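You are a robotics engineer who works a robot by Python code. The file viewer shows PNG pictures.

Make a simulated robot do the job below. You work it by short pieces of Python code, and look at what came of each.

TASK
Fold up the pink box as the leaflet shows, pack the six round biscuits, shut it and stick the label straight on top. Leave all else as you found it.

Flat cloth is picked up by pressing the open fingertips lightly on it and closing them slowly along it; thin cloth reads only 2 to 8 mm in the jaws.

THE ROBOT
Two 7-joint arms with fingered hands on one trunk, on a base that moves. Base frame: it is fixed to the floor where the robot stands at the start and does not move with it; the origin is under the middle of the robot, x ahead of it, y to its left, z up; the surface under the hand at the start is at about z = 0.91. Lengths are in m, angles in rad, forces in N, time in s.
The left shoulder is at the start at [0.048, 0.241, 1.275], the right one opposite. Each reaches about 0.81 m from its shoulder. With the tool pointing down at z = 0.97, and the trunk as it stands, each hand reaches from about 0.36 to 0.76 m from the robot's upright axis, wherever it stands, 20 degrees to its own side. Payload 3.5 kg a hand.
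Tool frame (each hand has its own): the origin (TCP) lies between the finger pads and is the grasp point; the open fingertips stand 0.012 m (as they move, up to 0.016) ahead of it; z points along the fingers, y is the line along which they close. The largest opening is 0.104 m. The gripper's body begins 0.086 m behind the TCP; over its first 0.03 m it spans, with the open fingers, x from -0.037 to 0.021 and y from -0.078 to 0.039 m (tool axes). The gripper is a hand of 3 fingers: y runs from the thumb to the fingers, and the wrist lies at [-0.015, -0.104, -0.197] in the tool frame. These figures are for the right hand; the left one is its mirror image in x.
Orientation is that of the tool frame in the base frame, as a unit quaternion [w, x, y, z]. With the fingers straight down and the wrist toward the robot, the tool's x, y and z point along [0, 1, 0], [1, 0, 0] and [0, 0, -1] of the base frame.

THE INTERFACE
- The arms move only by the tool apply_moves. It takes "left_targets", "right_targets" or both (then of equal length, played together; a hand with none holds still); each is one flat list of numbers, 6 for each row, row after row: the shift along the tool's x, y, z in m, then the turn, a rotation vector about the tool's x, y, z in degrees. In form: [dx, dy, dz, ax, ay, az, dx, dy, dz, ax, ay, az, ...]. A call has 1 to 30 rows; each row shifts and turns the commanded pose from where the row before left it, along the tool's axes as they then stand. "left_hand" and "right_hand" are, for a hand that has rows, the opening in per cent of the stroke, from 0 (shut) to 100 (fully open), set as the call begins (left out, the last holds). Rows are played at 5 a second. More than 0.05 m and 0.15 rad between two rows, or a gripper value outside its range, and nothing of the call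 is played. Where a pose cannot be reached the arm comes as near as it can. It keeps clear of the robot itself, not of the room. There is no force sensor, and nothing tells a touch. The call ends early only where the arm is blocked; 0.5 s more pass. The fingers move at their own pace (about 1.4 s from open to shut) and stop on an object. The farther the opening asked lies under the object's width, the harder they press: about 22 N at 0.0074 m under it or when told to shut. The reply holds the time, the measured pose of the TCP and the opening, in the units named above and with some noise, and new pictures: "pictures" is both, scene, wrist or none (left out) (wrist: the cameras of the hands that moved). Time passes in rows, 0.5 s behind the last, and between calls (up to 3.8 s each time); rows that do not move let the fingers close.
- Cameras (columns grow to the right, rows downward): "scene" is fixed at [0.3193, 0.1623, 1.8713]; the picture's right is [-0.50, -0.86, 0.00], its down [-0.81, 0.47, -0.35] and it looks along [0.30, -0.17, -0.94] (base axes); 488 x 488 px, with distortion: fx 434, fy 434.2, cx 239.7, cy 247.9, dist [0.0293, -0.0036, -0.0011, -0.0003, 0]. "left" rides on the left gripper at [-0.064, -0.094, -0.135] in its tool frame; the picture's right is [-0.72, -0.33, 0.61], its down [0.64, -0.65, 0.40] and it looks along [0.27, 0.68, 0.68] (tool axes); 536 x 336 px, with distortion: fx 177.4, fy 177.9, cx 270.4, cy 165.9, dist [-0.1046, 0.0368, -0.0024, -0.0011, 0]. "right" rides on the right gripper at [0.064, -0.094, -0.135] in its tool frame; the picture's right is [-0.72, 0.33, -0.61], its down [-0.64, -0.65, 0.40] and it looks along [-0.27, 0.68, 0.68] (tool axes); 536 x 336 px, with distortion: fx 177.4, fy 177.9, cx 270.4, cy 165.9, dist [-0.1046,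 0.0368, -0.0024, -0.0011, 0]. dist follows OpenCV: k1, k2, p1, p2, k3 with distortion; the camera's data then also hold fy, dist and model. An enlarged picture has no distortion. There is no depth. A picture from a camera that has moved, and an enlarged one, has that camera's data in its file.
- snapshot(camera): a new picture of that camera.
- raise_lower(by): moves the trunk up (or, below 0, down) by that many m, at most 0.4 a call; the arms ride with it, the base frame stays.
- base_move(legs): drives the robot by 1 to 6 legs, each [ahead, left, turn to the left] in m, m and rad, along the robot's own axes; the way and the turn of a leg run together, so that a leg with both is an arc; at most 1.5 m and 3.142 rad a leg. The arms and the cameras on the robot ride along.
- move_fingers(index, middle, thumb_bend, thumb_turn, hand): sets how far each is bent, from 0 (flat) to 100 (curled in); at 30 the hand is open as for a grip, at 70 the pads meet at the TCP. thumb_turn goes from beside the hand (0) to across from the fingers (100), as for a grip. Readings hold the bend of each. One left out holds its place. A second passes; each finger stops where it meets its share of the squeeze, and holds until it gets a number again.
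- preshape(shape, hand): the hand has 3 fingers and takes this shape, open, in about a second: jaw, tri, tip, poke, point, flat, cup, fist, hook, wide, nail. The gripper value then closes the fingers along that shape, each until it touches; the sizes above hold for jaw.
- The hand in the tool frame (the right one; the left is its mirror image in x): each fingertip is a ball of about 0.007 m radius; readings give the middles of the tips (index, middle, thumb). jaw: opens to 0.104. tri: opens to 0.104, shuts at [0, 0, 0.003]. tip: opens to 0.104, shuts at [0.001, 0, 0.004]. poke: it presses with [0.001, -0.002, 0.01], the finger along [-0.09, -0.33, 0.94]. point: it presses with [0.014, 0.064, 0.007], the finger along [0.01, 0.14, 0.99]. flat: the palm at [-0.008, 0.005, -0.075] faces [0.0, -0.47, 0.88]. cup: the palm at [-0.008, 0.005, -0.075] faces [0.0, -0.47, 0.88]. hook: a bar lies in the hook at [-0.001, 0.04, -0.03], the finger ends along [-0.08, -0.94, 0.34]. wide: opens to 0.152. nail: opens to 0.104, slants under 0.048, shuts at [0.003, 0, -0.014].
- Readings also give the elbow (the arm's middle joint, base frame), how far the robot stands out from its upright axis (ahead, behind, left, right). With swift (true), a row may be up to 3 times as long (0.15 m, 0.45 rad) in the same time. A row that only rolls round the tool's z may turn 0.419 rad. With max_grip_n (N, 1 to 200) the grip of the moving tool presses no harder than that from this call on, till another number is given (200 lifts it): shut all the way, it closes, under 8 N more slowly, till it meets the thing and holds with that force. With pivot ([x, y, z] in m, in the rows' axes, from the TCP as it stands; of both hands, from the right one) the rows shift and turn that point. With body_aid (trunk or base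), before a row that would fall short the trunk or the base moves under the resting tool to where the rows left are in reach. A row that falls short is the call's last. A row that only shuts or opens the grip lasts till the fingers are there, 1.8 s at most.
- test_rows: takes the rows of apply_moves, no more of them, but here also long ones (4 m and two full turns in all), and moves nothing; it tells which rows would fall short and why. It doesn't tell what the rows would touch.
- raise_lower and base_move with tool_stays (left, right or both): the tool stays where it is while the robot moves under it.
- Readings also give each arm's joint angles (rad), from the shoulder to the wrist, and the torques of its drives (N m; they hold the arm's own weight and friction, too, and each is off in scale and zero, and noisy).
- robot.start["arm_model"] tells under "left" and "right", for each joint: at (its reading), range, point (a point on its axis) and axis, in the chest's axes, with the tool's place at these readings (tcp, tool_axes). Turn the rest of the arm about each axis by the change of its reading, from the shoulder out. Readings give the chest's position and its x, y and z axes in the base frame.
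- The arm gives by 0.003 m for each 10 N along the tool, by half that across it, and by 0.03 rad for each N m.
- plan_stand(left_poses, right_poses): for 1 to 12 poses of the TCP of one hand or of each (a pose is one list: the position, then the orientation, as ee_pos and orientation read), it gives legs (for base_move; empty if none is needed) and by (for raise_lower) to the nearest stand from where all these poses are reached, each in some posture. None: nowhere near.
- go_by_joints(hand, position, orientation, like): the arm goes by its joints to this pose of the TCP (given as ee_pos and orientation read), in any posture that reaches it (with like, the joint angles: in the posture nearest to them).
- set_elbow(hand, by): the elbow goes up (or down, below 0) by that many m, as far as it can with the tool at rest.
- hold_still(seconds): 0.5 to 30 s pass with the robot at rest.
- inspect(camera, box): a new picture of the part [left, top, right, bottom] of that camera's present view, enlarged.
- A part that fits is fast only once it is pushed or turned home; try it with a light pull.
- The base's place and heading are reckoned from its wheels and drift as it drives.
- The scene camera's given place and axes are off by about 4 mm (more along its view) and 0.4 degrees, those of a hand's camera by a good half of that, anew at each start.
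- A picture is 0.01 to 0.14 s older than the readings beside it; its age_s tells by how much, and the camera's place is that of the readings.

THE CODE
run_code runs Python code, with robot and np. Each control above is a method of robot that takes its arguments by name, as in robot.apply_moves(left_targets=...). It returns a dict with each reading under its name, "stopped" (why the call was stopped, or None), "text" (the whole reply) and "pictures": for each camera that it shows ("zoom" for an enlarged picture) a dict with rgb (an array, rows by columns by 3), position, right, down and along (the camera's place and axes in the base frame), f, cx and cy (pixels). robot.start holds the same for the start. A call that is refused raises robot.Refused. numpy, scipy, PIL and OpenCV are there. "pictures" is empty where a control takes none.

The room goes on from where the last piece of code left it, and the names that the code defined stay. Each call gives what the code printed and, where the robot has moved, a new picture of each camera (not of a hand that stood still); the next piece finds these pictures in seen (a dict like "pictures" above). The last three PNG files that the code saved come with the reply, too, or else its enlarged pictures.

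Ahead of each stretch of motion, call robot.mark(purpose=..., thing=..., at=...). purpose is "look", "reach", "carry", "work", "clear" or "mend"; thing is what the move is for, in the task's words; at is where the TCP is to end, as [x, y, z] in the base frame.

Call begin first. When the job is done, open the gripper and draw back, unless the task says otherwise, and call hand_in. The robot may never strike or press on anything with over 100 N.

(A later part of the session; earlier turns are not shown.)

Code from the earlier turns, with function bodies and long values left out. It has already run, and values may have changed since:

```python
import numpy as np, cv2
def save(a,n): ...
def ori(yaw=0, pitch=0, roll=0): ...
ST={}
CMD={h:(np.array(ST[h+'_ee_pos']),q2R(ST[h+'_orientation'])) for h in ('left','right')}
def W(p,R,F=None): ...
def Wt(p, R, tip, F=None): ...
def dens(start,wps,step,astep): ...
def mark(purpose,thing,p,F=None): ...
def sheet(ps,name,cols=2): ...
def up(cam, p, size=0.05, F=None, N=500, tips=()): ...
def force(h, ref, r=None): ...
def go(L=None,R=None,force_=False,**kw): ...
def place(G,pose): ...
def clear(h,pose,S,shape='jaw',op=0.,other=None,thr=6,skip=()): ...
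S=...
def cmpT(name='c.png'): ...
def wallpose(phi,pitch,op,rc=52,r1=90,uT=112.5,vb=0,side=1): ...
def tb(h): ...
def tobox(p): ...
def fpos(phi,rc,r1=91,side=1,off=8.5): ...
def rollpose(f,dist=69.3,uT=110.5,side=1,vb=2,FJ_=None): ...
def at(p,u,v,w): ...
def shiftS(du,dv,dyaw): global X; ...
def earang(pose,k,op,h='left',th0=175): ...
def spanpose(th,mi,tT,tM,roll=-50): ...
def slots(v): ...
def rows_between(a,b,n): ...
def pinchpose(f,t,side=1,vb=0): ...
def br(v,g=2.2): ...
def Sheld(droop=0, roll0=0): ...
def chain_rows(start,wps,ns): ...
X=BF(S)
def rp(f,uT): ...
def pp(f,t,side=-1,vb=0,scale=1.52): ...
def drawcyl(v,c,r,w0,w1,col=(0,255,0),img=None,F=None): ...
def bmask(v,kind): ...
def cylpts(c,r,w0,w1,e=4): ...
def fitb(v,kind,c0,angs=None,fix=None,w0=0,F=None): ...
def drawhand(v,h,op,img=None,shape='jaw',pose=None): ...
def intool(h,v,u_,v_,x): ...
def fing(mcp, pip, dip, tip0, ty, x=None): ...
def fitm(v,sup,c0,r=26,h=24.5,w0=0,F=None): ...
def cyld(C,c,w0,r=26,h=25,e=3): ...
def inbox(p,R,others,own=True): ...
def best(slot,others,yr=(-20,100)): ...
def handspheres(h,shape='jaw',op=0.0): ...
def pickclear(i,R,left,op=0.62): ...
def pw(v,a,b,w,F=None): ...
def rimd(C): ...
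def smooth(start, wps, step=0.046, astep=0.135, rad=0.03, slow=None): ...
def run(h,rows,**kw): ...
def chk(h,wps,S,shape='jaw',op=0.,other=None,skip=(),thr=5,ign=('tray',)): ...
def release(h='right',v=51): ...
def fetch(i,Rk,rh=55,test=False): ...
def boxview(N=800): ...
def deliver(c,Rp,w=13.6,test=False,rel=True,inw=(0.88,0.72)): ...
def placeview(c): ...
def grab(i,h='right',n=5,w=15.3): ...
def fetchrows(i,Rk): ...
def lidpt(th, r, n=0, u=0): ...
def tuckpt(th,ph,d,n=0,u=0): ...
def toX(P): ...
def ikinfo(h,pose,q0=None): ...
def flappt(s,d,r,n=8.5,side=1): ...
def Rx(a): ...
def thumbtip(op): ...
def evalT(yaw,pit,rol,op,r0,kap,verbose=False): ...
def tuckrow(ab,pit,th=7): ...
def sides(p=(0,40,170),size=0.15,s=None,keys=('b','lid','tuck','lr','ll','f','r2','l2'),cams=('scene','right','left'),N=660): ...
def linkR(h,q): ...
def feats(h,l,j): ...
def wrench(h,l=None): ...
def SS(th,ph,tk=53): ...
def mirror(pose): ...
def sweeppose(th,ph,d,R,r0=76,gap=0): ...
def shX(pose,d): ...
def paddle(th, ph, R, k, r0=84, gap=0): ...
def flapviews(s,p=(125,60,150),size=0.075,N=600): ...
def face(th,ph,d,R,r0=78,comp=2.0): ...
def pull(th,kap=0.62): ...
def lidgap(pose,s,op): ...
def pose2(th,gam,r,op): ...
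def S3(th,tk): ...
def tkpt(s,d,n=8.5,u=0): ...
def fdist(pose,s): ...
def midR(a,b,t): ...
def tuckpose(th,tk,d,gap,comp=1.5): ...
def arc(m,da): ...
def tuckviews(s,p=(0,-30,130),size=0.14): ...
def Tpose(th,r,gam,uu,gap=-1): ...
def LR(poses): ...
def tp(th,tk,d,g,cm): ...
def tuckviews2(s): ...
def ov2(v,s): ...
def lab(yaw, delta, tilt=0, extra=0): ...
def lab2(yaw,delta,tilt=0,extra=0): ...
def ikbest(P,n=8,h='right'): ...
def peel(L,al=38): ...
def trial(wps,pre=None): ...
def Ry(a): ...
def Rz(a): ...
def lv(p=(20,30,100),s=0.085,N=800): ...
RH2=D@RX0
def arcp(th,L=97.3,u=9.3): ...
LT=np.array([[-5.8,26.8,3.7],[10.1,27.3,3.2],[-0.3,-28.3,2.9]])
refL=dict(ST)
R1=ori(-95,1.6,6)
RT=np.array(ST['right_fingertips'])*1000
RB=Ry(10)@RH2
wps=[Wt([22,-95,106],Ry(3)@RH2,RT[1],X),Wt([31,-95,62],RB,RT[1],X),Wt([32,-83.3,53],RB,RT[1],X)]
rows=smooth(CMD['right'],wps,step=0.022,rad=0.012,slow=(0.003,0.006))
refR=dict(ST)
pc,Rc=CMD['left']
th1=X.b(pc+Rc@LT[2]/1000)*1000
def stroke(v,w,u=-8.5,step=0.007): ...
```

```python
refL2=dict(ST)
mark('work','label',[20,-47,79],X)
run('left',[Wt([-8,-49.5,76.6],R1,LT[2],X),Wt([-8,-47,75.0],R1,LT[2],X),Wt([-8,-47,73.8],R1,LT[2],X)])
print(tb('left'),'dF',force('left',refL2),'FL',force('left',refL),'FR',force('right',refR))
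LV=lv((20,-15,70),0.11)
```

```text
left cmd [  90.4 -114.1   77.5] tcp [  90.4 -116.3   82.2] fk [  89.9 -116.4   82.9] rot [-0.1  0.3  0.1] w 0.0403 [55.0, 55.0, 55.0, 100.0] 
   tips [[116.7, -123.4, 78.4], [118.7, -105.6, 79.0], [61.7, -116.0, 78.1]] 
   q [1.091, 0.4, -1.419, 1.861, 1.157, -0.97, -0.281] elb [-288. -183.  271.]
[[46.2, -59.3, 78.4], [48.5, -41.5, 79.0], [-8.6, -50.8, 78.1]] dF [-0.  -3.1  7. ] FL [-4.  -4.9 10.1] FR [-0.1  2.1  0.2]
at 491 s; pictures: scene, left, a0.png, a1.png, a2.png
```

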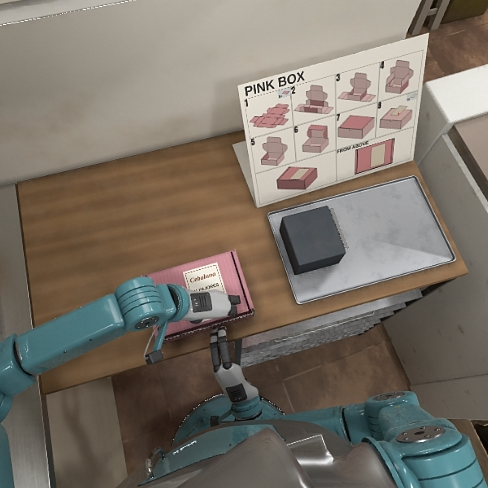

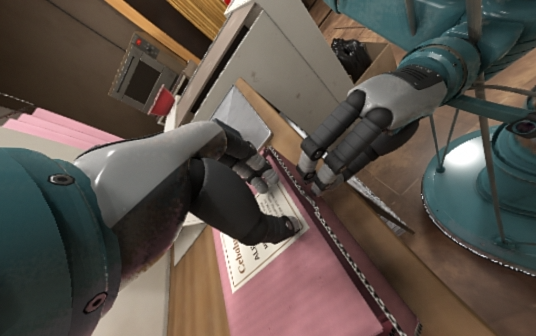

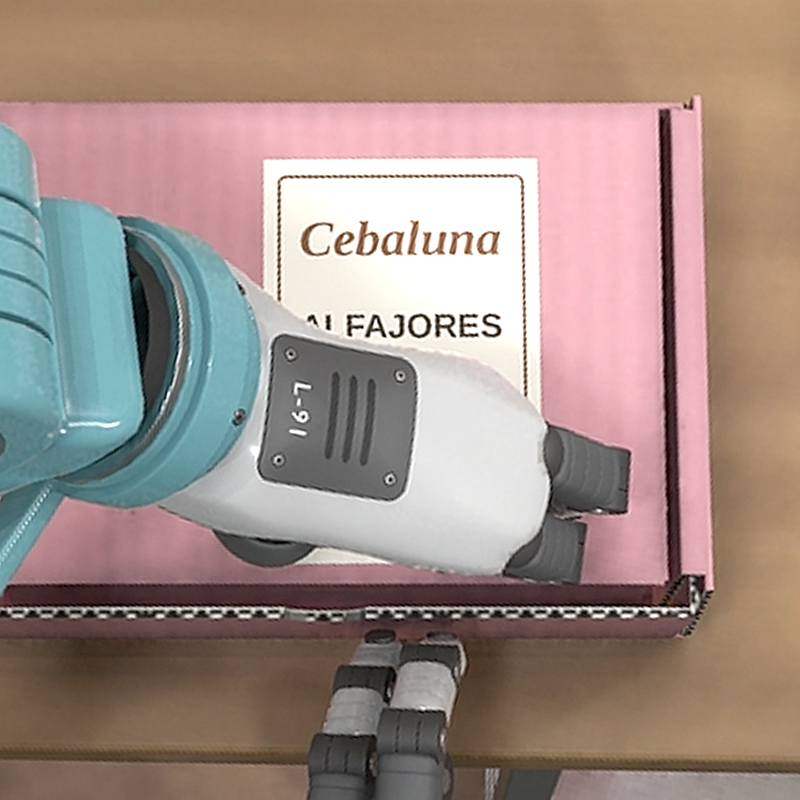

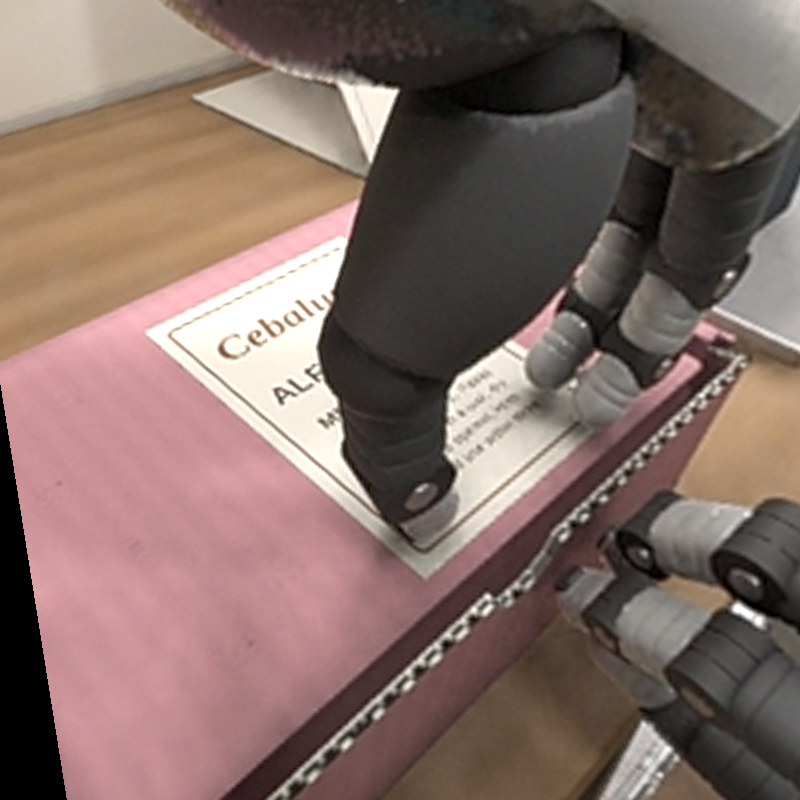

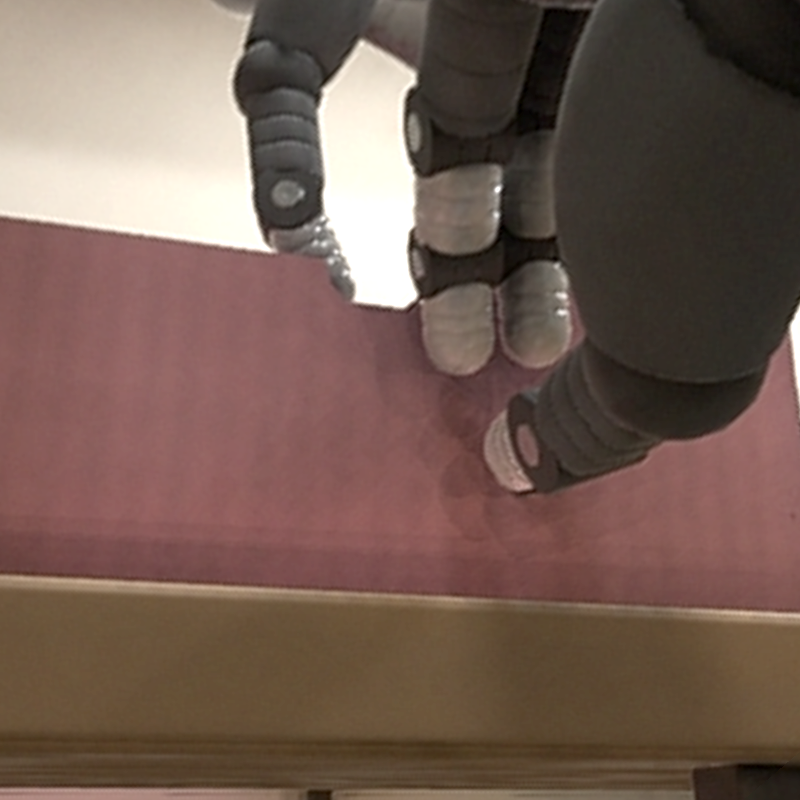

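```python
def wcmd(v): return 74.2+(v+47)*0.040
mark('work','label',[20,-30,79],X)
stroke(-30,wcmd(-30),u=-8)
LV=lv((20,-15,70),0.11)
```

```text
left cmd [ 90.1 -97.1  78.6] tcp [ 91.  -98.4  83.5] fk [ 90.9 -99.1  83.3] rot [ 0.2  0.2 -0. ] w 0.0392 [55.0, 55.0, 55.0, 100.0] 
   tips [[117.2, -105.6, 79.7], [119.3, -87.8, 80.4], [64.9, -95.1, 79.7]] 
   q [1.105, 0.384, -1.407, 1.792, 1.21, -0.962, -0.349] elb [-285. -178.  277.]
[[47.1, -41.5, 79.7], [49.5, -23.7, 80.4], [-5.0, -30.0, 79.7]] FL [-3.  -4.6  7.8] FR [-0.5  1.5  0.1]
at 492 s; pictures: scene, left, a0.png, a1.png, a2.png
```

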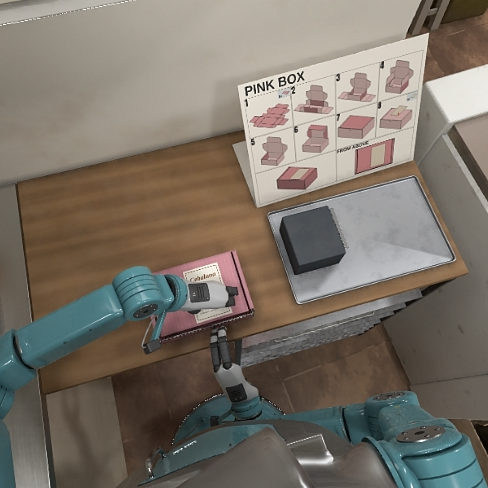

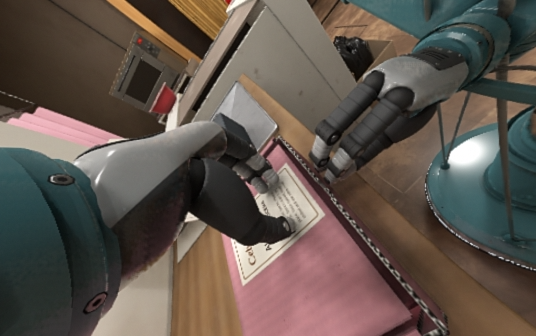

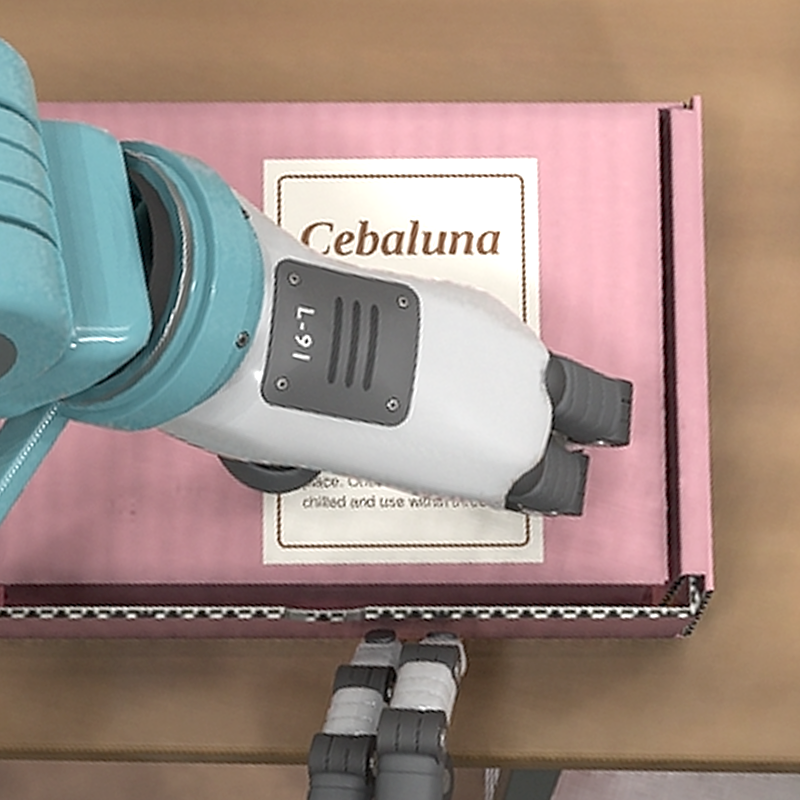

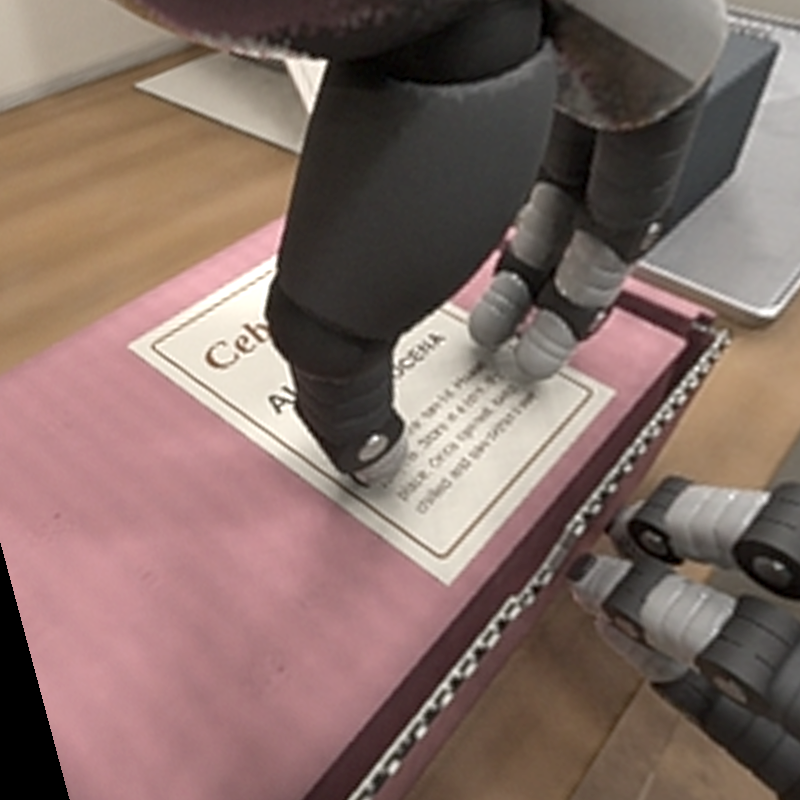

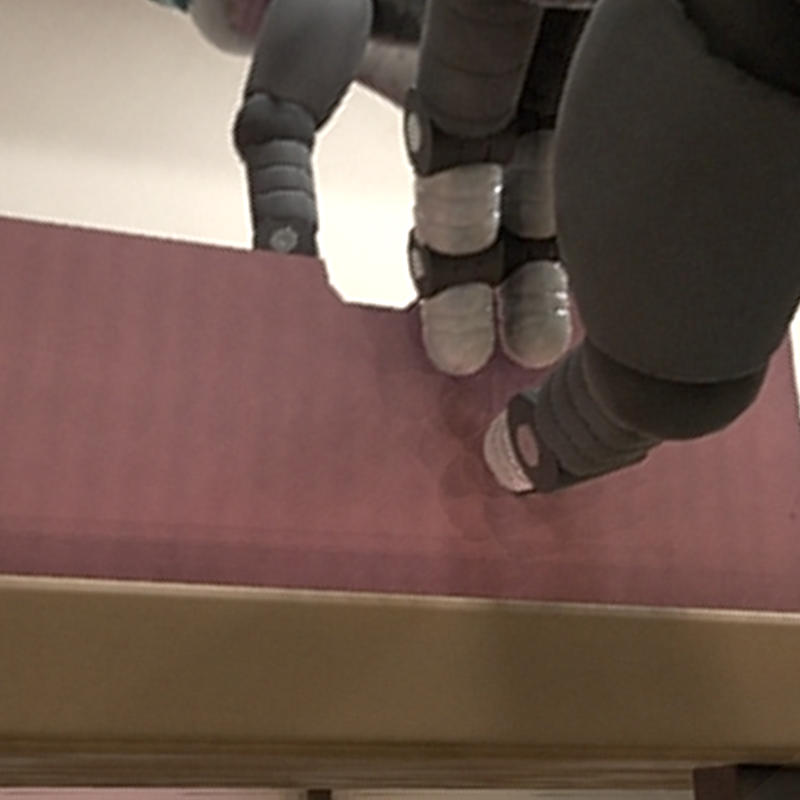

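```python
mark('work','label',[20,43,83],X)
stroke(44,wcmd(44)-0.3,u=-8.5,step=0.008)
LV=lv((20,-5,70),0.11)
```

```text
left cmd [ 88.3 -23.1  81.2] tcp [ 88.2 -25.6  86.5] fk [ 88.1 -24.7  86.6] rot [ 0.1  0.2 -0. ] w 0.0392 [55.0, 55.0, 55.0, 100.0] 
   tips [[114.5, -32.9, 82.7], [116.5, -15.0, 83.4], [60.3, -23.3, 83.1]] 
   q [1.154, 0.298, -1.342, 1.47, 1.408, -0.981, -0.642] elb [-260. -168.  285.]
[[45.6, 31.3, 82.7], [48.0, 49.1, 83.4], [-8.4, 41.9, 83.1]] FL [-1.5 -4.8  6.3] FR [-0.2  2.8  0.2]
at 494 s; pictures: scene, left, a0.png, a1.png, a2.png
```

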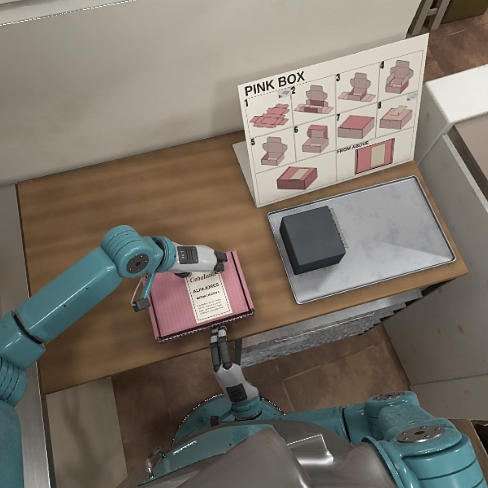

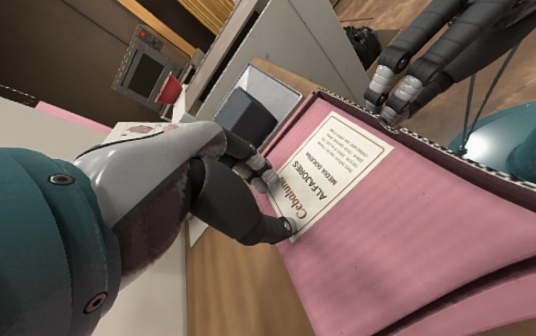

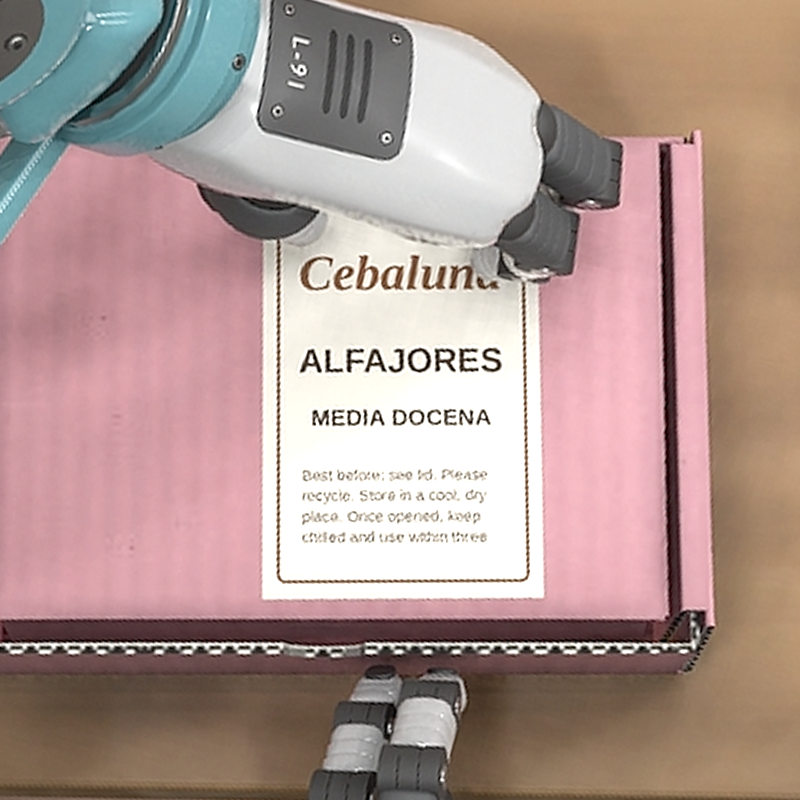

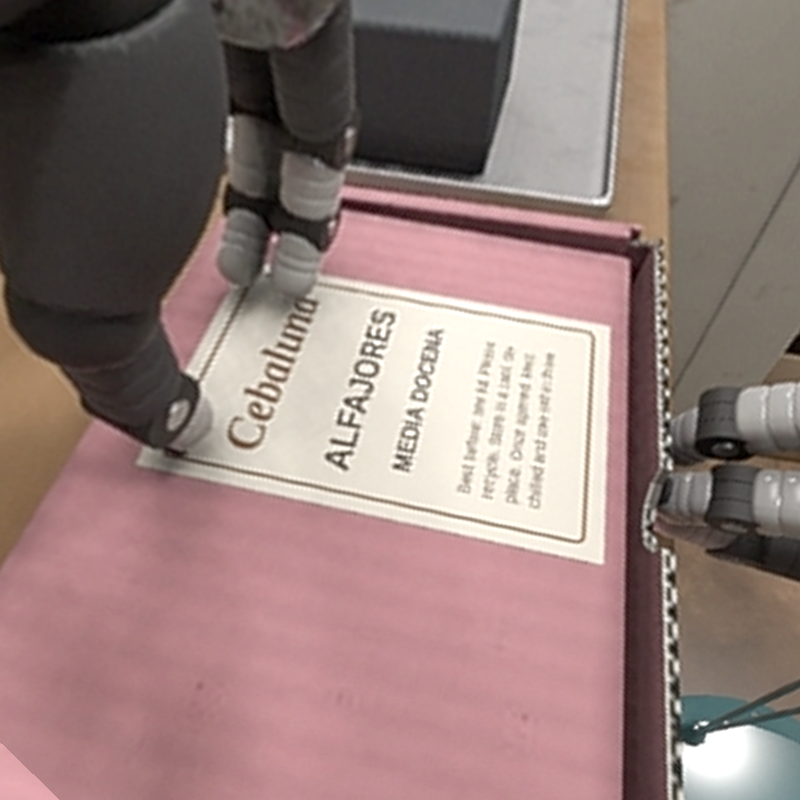

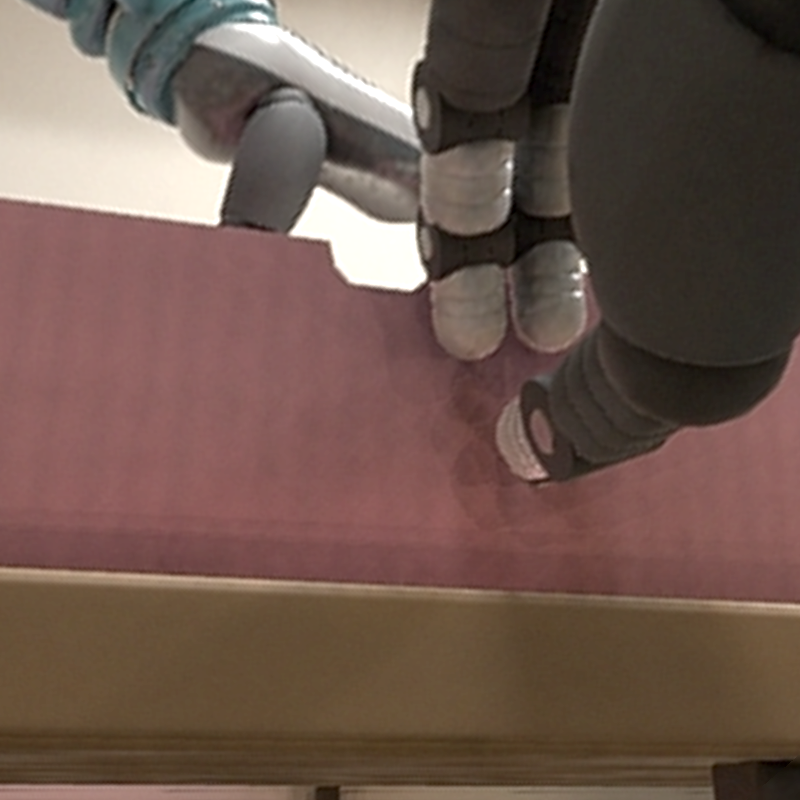

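```python
R2=ori(-95,3.0,2.5)
def tw(v): return 78.3+(v+47)*0.037
mark('work','label',[18,-52,82],X)
run('left',[W([18.5,41.5,85],R1,X),W([18,42,88],R2,X),W([18,42.5,87.5],R2,X)],lh=3)
rows=[W([18,43,84],R2,X),W([18,43,tw(43)],R2,X)]
rows+=smooth(rows[-1],[W([18,-52,tw(-52)],R2,X)],step=0.008)
print(tb('left'),ST['left_fingertips'])
run('left',rows); print(tb('left'),'FL',force('left',refL),'dF',force('left',refL2))
LV=lv((20,-5,70),0.11)
```

```text
left cmd [ 86.7 -22.2  87.5] tcp [ 86.2 -21.1  88.8] fk [ 86.  -22.1  88.3] rot [0.2 0.1 0.2] w 0.0069 [67.0, 67.0, 66.0, 100.0] 
   tips [[97.0, -27.5, 85.2], [97.4, -10.5, 86.1], [73.4, -20.2, 85.0]] 
   q [1.148, 0.29, -1.311, 1.412, 1.492, -1.009, -0.698] elb [-257. -166.  285.]
[[28.2, 37.0, 85.2], [28.9, 54.0, 86.1], [4.8, 44.7, 85.0]] [[-0.0059, 0.011, 0.0039], [0.0112, 0.0103, 0.0038], [-0.0001, -0.013, 0.0031]]
left cmd [  88.3 -116.7   78.1] tcp [  89.4 -114.4   82.6] fk [  89.4 -115.6   83.2] rot [ 0.5 -0.1  0.4] w 0.0043 [68.0, 68.0, 69.0, 100.0] 
   tips [[98.3, -120.4, 79.4], [100.5, -103.7, 80.0], [80.3, -112.5, 78.9]] 
   q [1.082, 0.408, -1.398, 1.829, 1.241, -0.956, -0.333] elb [-294. -185.  269.]
[[27.9, -55.8, 79.4], [30.5, -39.2, 80.0], [10.0, -47.7, 78.9]] FL [-2.   2.1  9.6] dF [1.9 3.9 6.5]
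at 498 s; pictures: scene, left, a0.png, a1.png, a2.png
```

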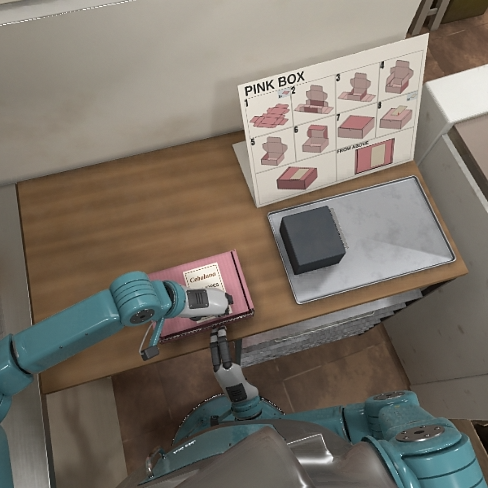

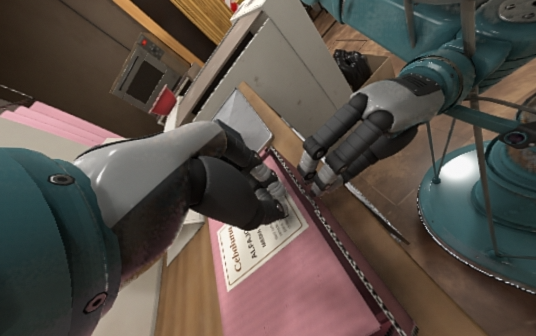

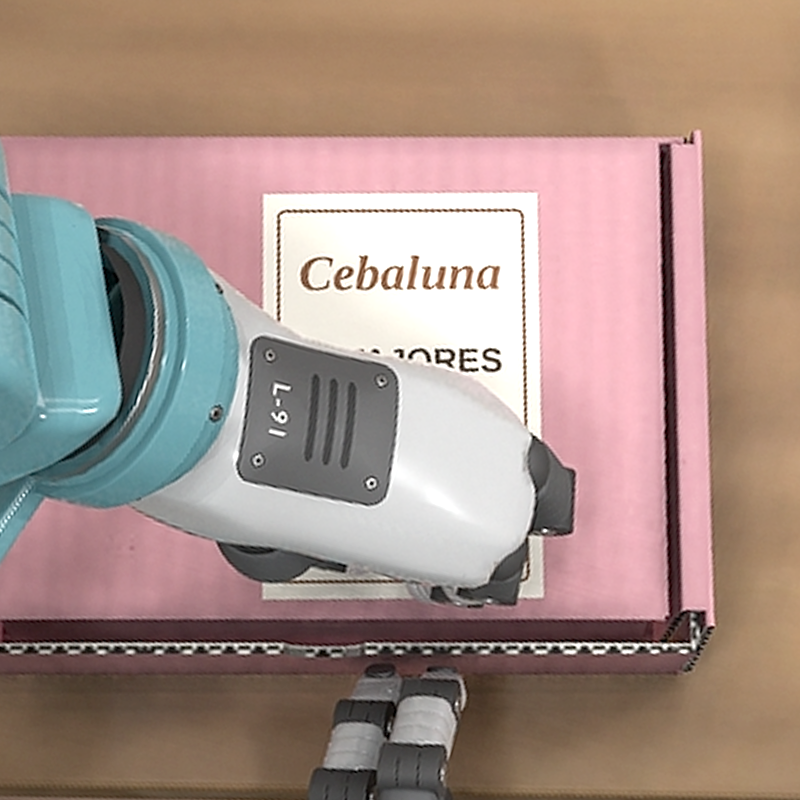

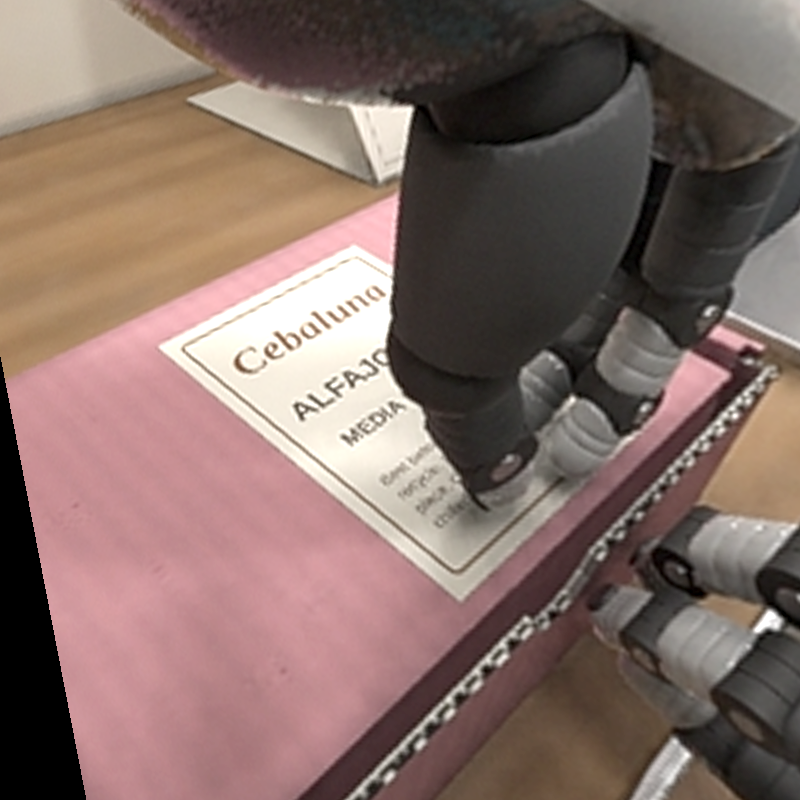

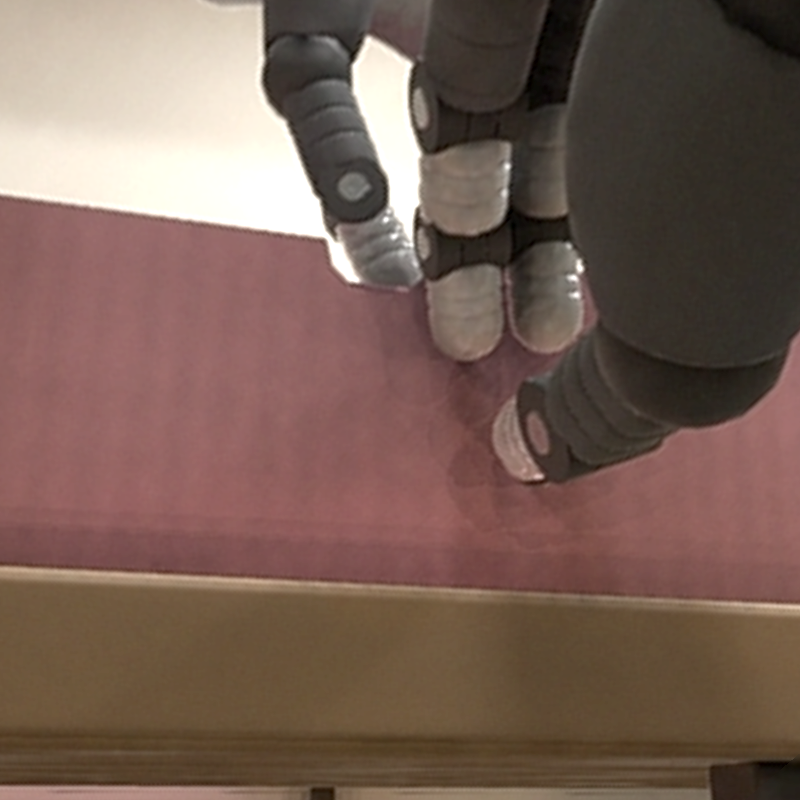

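```python
pc,Rc=CMD['right']; pR=X.b(pc)*1000; print(pR)
pl=X.b(CMD['left'][0])*1000
wL=[W(pl+[0,0,30],R2,X),W([-40,-45,170],ori(-85,3,0),X),W([-170,-40,200],ori(-70,3,0),X)]
wR=[W(pR+[3,-22,14],RB,X),W([90,-125,110],Rz(4)@RB,X),W([200,-130,175],Rz(10)@Rx(-6)@RB,X)]
rL=smooth(CMD['left'],wL,step=0.034,rad=0.03); rR=smooth(CMD['right'],wR,step=0.034,rad=0.02)
rL=[W(pl+[0,0,12],R2,X)]+rL; rR=[W(pR+[1,-9,4],RB,X)]+rR
print(len(rL),len(rR))
go(L=rL,R=rR,test=True,step=0.05,astep=0.15)
for k,(l_,r_) in enumerate(zip(rL,rR+[rR[-1]]*3)):
    op=min(1,0.12+0.145*(k+2))
    print(k,np.round(X.b(l_[0])*1000),np.round(X.b(r_[0])*1000),clear('right',r_,S,'jaw',op,other=place(handspheres('left','jaw',op),l_),thr=8),clear('left',l_,S,'jaw',op,thr=5))
```

```text
[ 22.8151 -90.3795  38.9598]
9 9
9 rows: every row is in reach
left fingertips at the last pose, as now bent (base frame): [[0.556, 0.284, 1.11], [0.573, 0.284, 1.11], [0.561, 0.303, 1.11]]
right fingertips at the last pose, as now bent (base frame): [[0.395, -0.037, 1.099], [0.393, -0.054, 1.103], [0.384, -0.047, 1.076]]
0 [ 18. -52.  90.] [ 24. -99.  43.] ['index-f 3', 'middle-f 3'] ['thumb-lid 4']
1 [ 14. -52. 108.] [  31. -112.   57.] [] []
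2 [ -5. -49. 132.] [  52. -118.   76.] [] []
3 [-26. -47. 154.] [  74. -122.   96.] [] []
4 [-51. -45. 171.] [  98. -125.  114.] [] []
5 [-81. -43. 179.] [ 123. -127.  130.] [] []
6 [-110.  -42.  186.] [ 149. -128.  145.] [] []
7 [-140.  -41.  193.] [ 174. -129.  160.] [] []
8 [-170.  -40.  200.] [ 200. -130.  175.] [] []
at 498 s; pictures: scene
```

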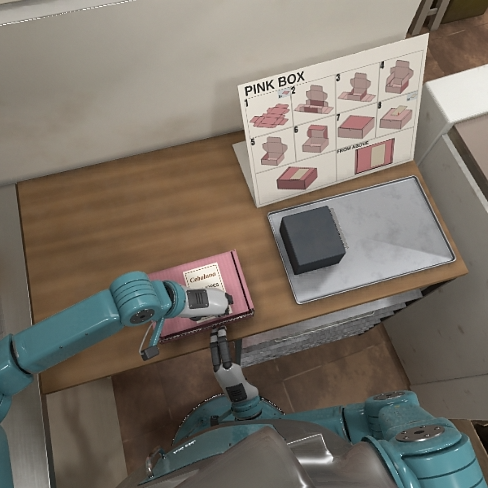

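```python
mark('clear','pink box',[200,-130,175],X)
go(L=rL[:2],R=rR[:2],step=0.05,astep=0.15,quiet=True)
G1=up('left',(20,-5,75),0.10,X,N=900)
go(L=rL[2:],R=rR[2:],lh=68,rh=100,step=0.05,astep=0.15)
F0=up('scene',(0,0,72),0.125,X,N=1000); F1=up('left',(0,0,60),0.14,X,N=900); F2=up('right',(0,0,55),0.14,X,N=900)
save(br(F0,1.05),'a0.png'); sheet([br(G1,1.1),br(F1,1.2)],'a1.png'); save(br(F2,1.3),'a2.png')
```

```text
left cmd [ -99.9 -108.   200. ] tcp [ -99.6 -107.6  200. ] fk [-100.2 -108.2  200.5] rot [ 0.  -0.2  0. ] w 0.0972 [31.0, 31.0, 34.0, 98.0] 
   tips [[-44.7, -92.8, 200.3], [-48.9, -76.1, 199.1], [-154.8, -128.6, 194.3]] 
   q [1.175, 1.072, -1.141, 2.26, 1.478, -1.025, -0.077] elb [-449. -278.  353.]
right cmd [ 271.6 -191.5  175. ] tcp [ 271.9 -190.4  176.8] fk [ 272.3 -191.7  177.6] rot [-0.  -0.1  0.3] w 0.0967 [30.0, 30.0, 35.0, 97.0] 
   tips [[251.5, -171.7, 228.0], [267.8, -168.4, 232.6], [286.5, -206.0, 122.1]] 
   q [0.192, 1.286, -1.592, 2.367, 1.297, 1.466, -1.23] elb [ 561. -425.  303.]
at 508 s; pictures: scene, right, left, a0.png, a1.png, a2.png
```

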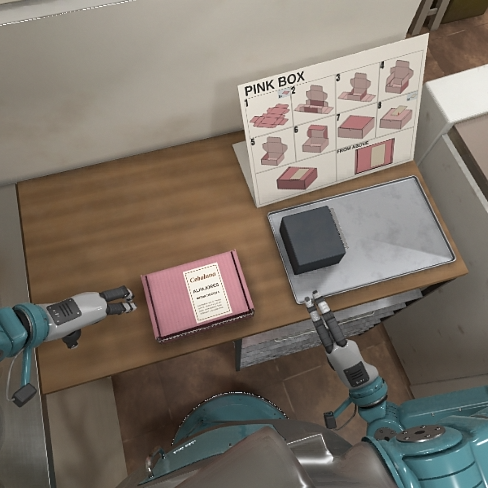

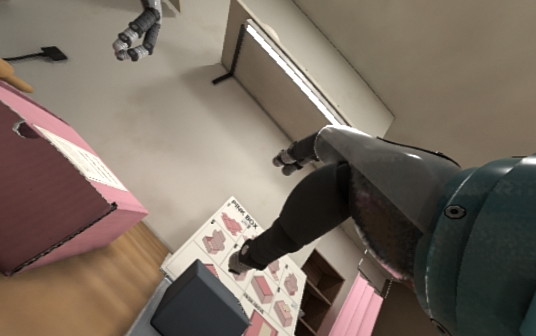

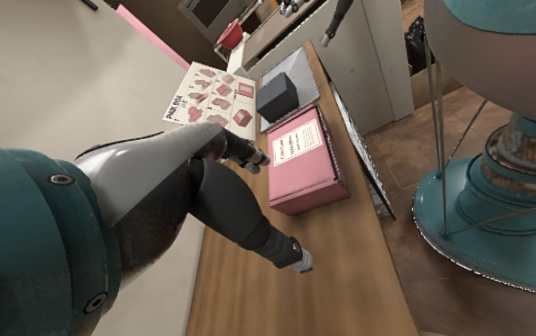

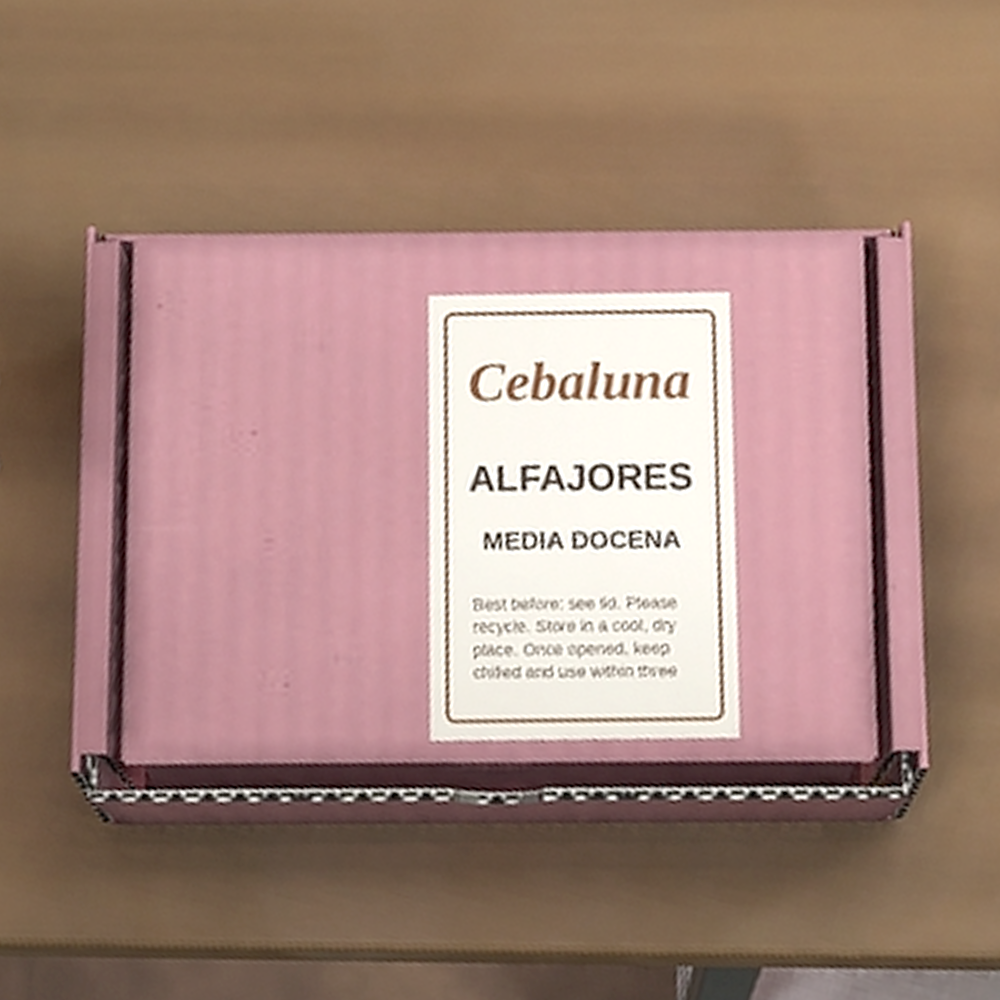

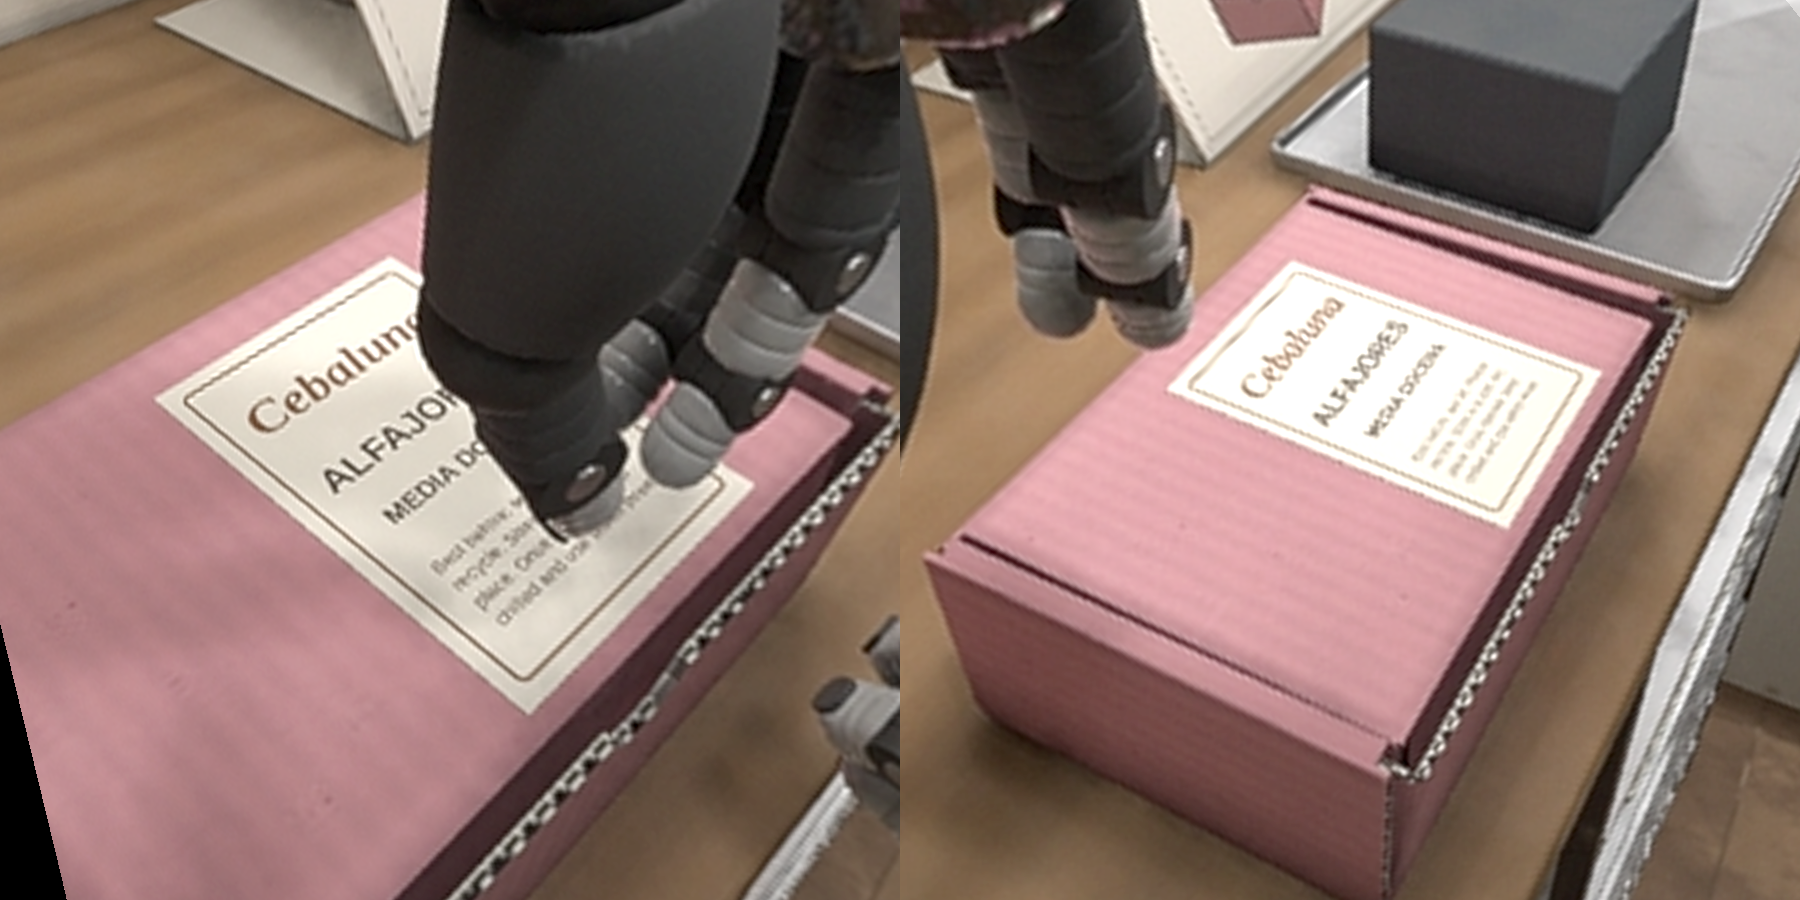

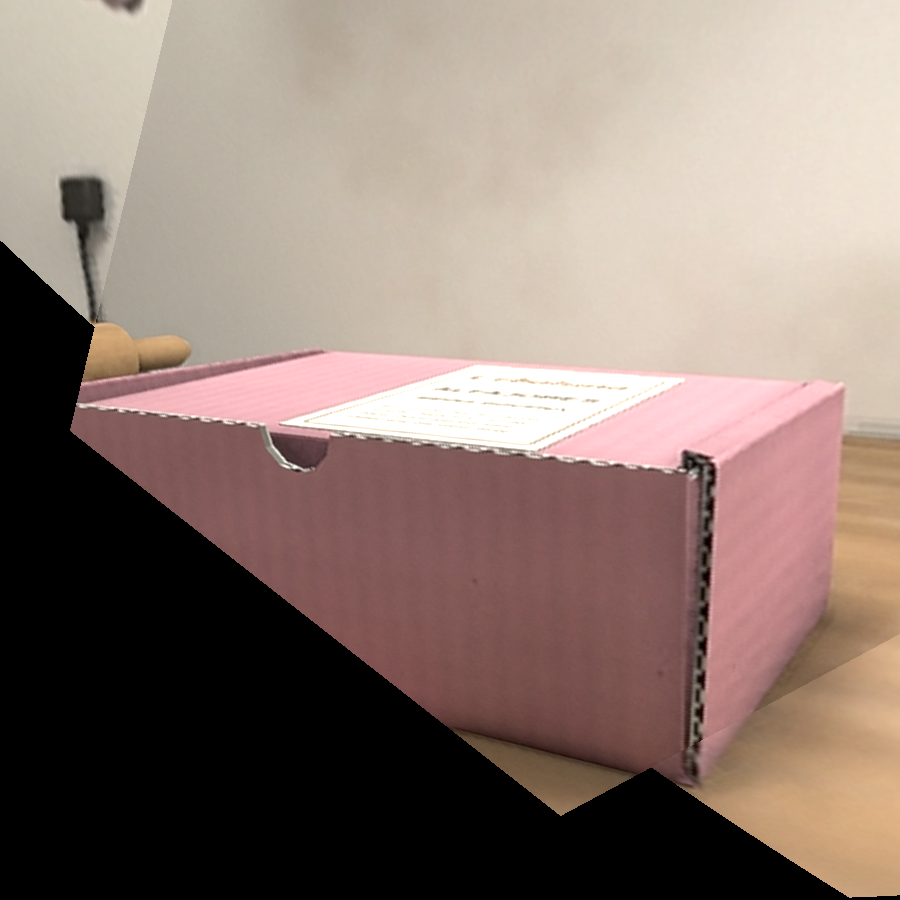

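```python
q=[pw(F0,*p,w,X)[:2] for p,w in (((428,294),75),((733,292),75),((741,738),71.5),((429,741),71.5))]
bk=[pw(F0,*p,76,X)[:2] for p in ((140,233),(860,231))]; fr=[pw(F0,*p,71.5,X)[:2] for p in ((140,765),(860,761))]
ang=lambda a,b: np.degrees(np.arctan2(*(b-a)[::-1]))
print('label',q,'centre',np.mean(q,0),'lid centre',np.mean(bk+fr,0),'angles',ang(q[0],q[1]),ang(q[3],q[2]),'lid',ang(*bk),ang(*fr))
print(cmpT())
s=robot.snapshot(camera='scene')['pictures']['scene']['rgb']; s0=robot.start['pictures']['scene']['rgb']
sheet([cv2.resize(s0,None,fx=1.8,fy=1.8,interpolation=cv2.INTER_CUBIC),cv2.resize(s,None,fx=1.8,fy=1.8,interpolation=cv2.INTER_CUBIC)],'a0.png')
print(ST['text'][:300])
```

```text
label [array([-18.2,  53.4]), array([59. , 53.3]), array([ 59.2, -60.8]), array([-17.5, -61.2])] centre [20.625 -3.825] lid centre [-0.125  1.35 ] angles -0.07421728946584935 0.29880187789960605 lid -0.28208853891086305 0.09727627243034452
None
clock: 501.3
left_ee_pos: [0.5616, 0.2932, 1.1125]
left_orientation: [0.028, 0.998, 0.055, 0.001]
left_grip_width: 0.0972
left_shape: wide
left_bend: [31.0, 31.0, 34.0, 98.0]
left_fingertips: [[-0.0059, 0.0565, 0.0029], [0.0112, 0.0585, 0.0042], [0.0002, -0.0592, 0.0024]]
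left_joint angles: [1.175,
at 511 s; pictures: c.png, a0.png
```

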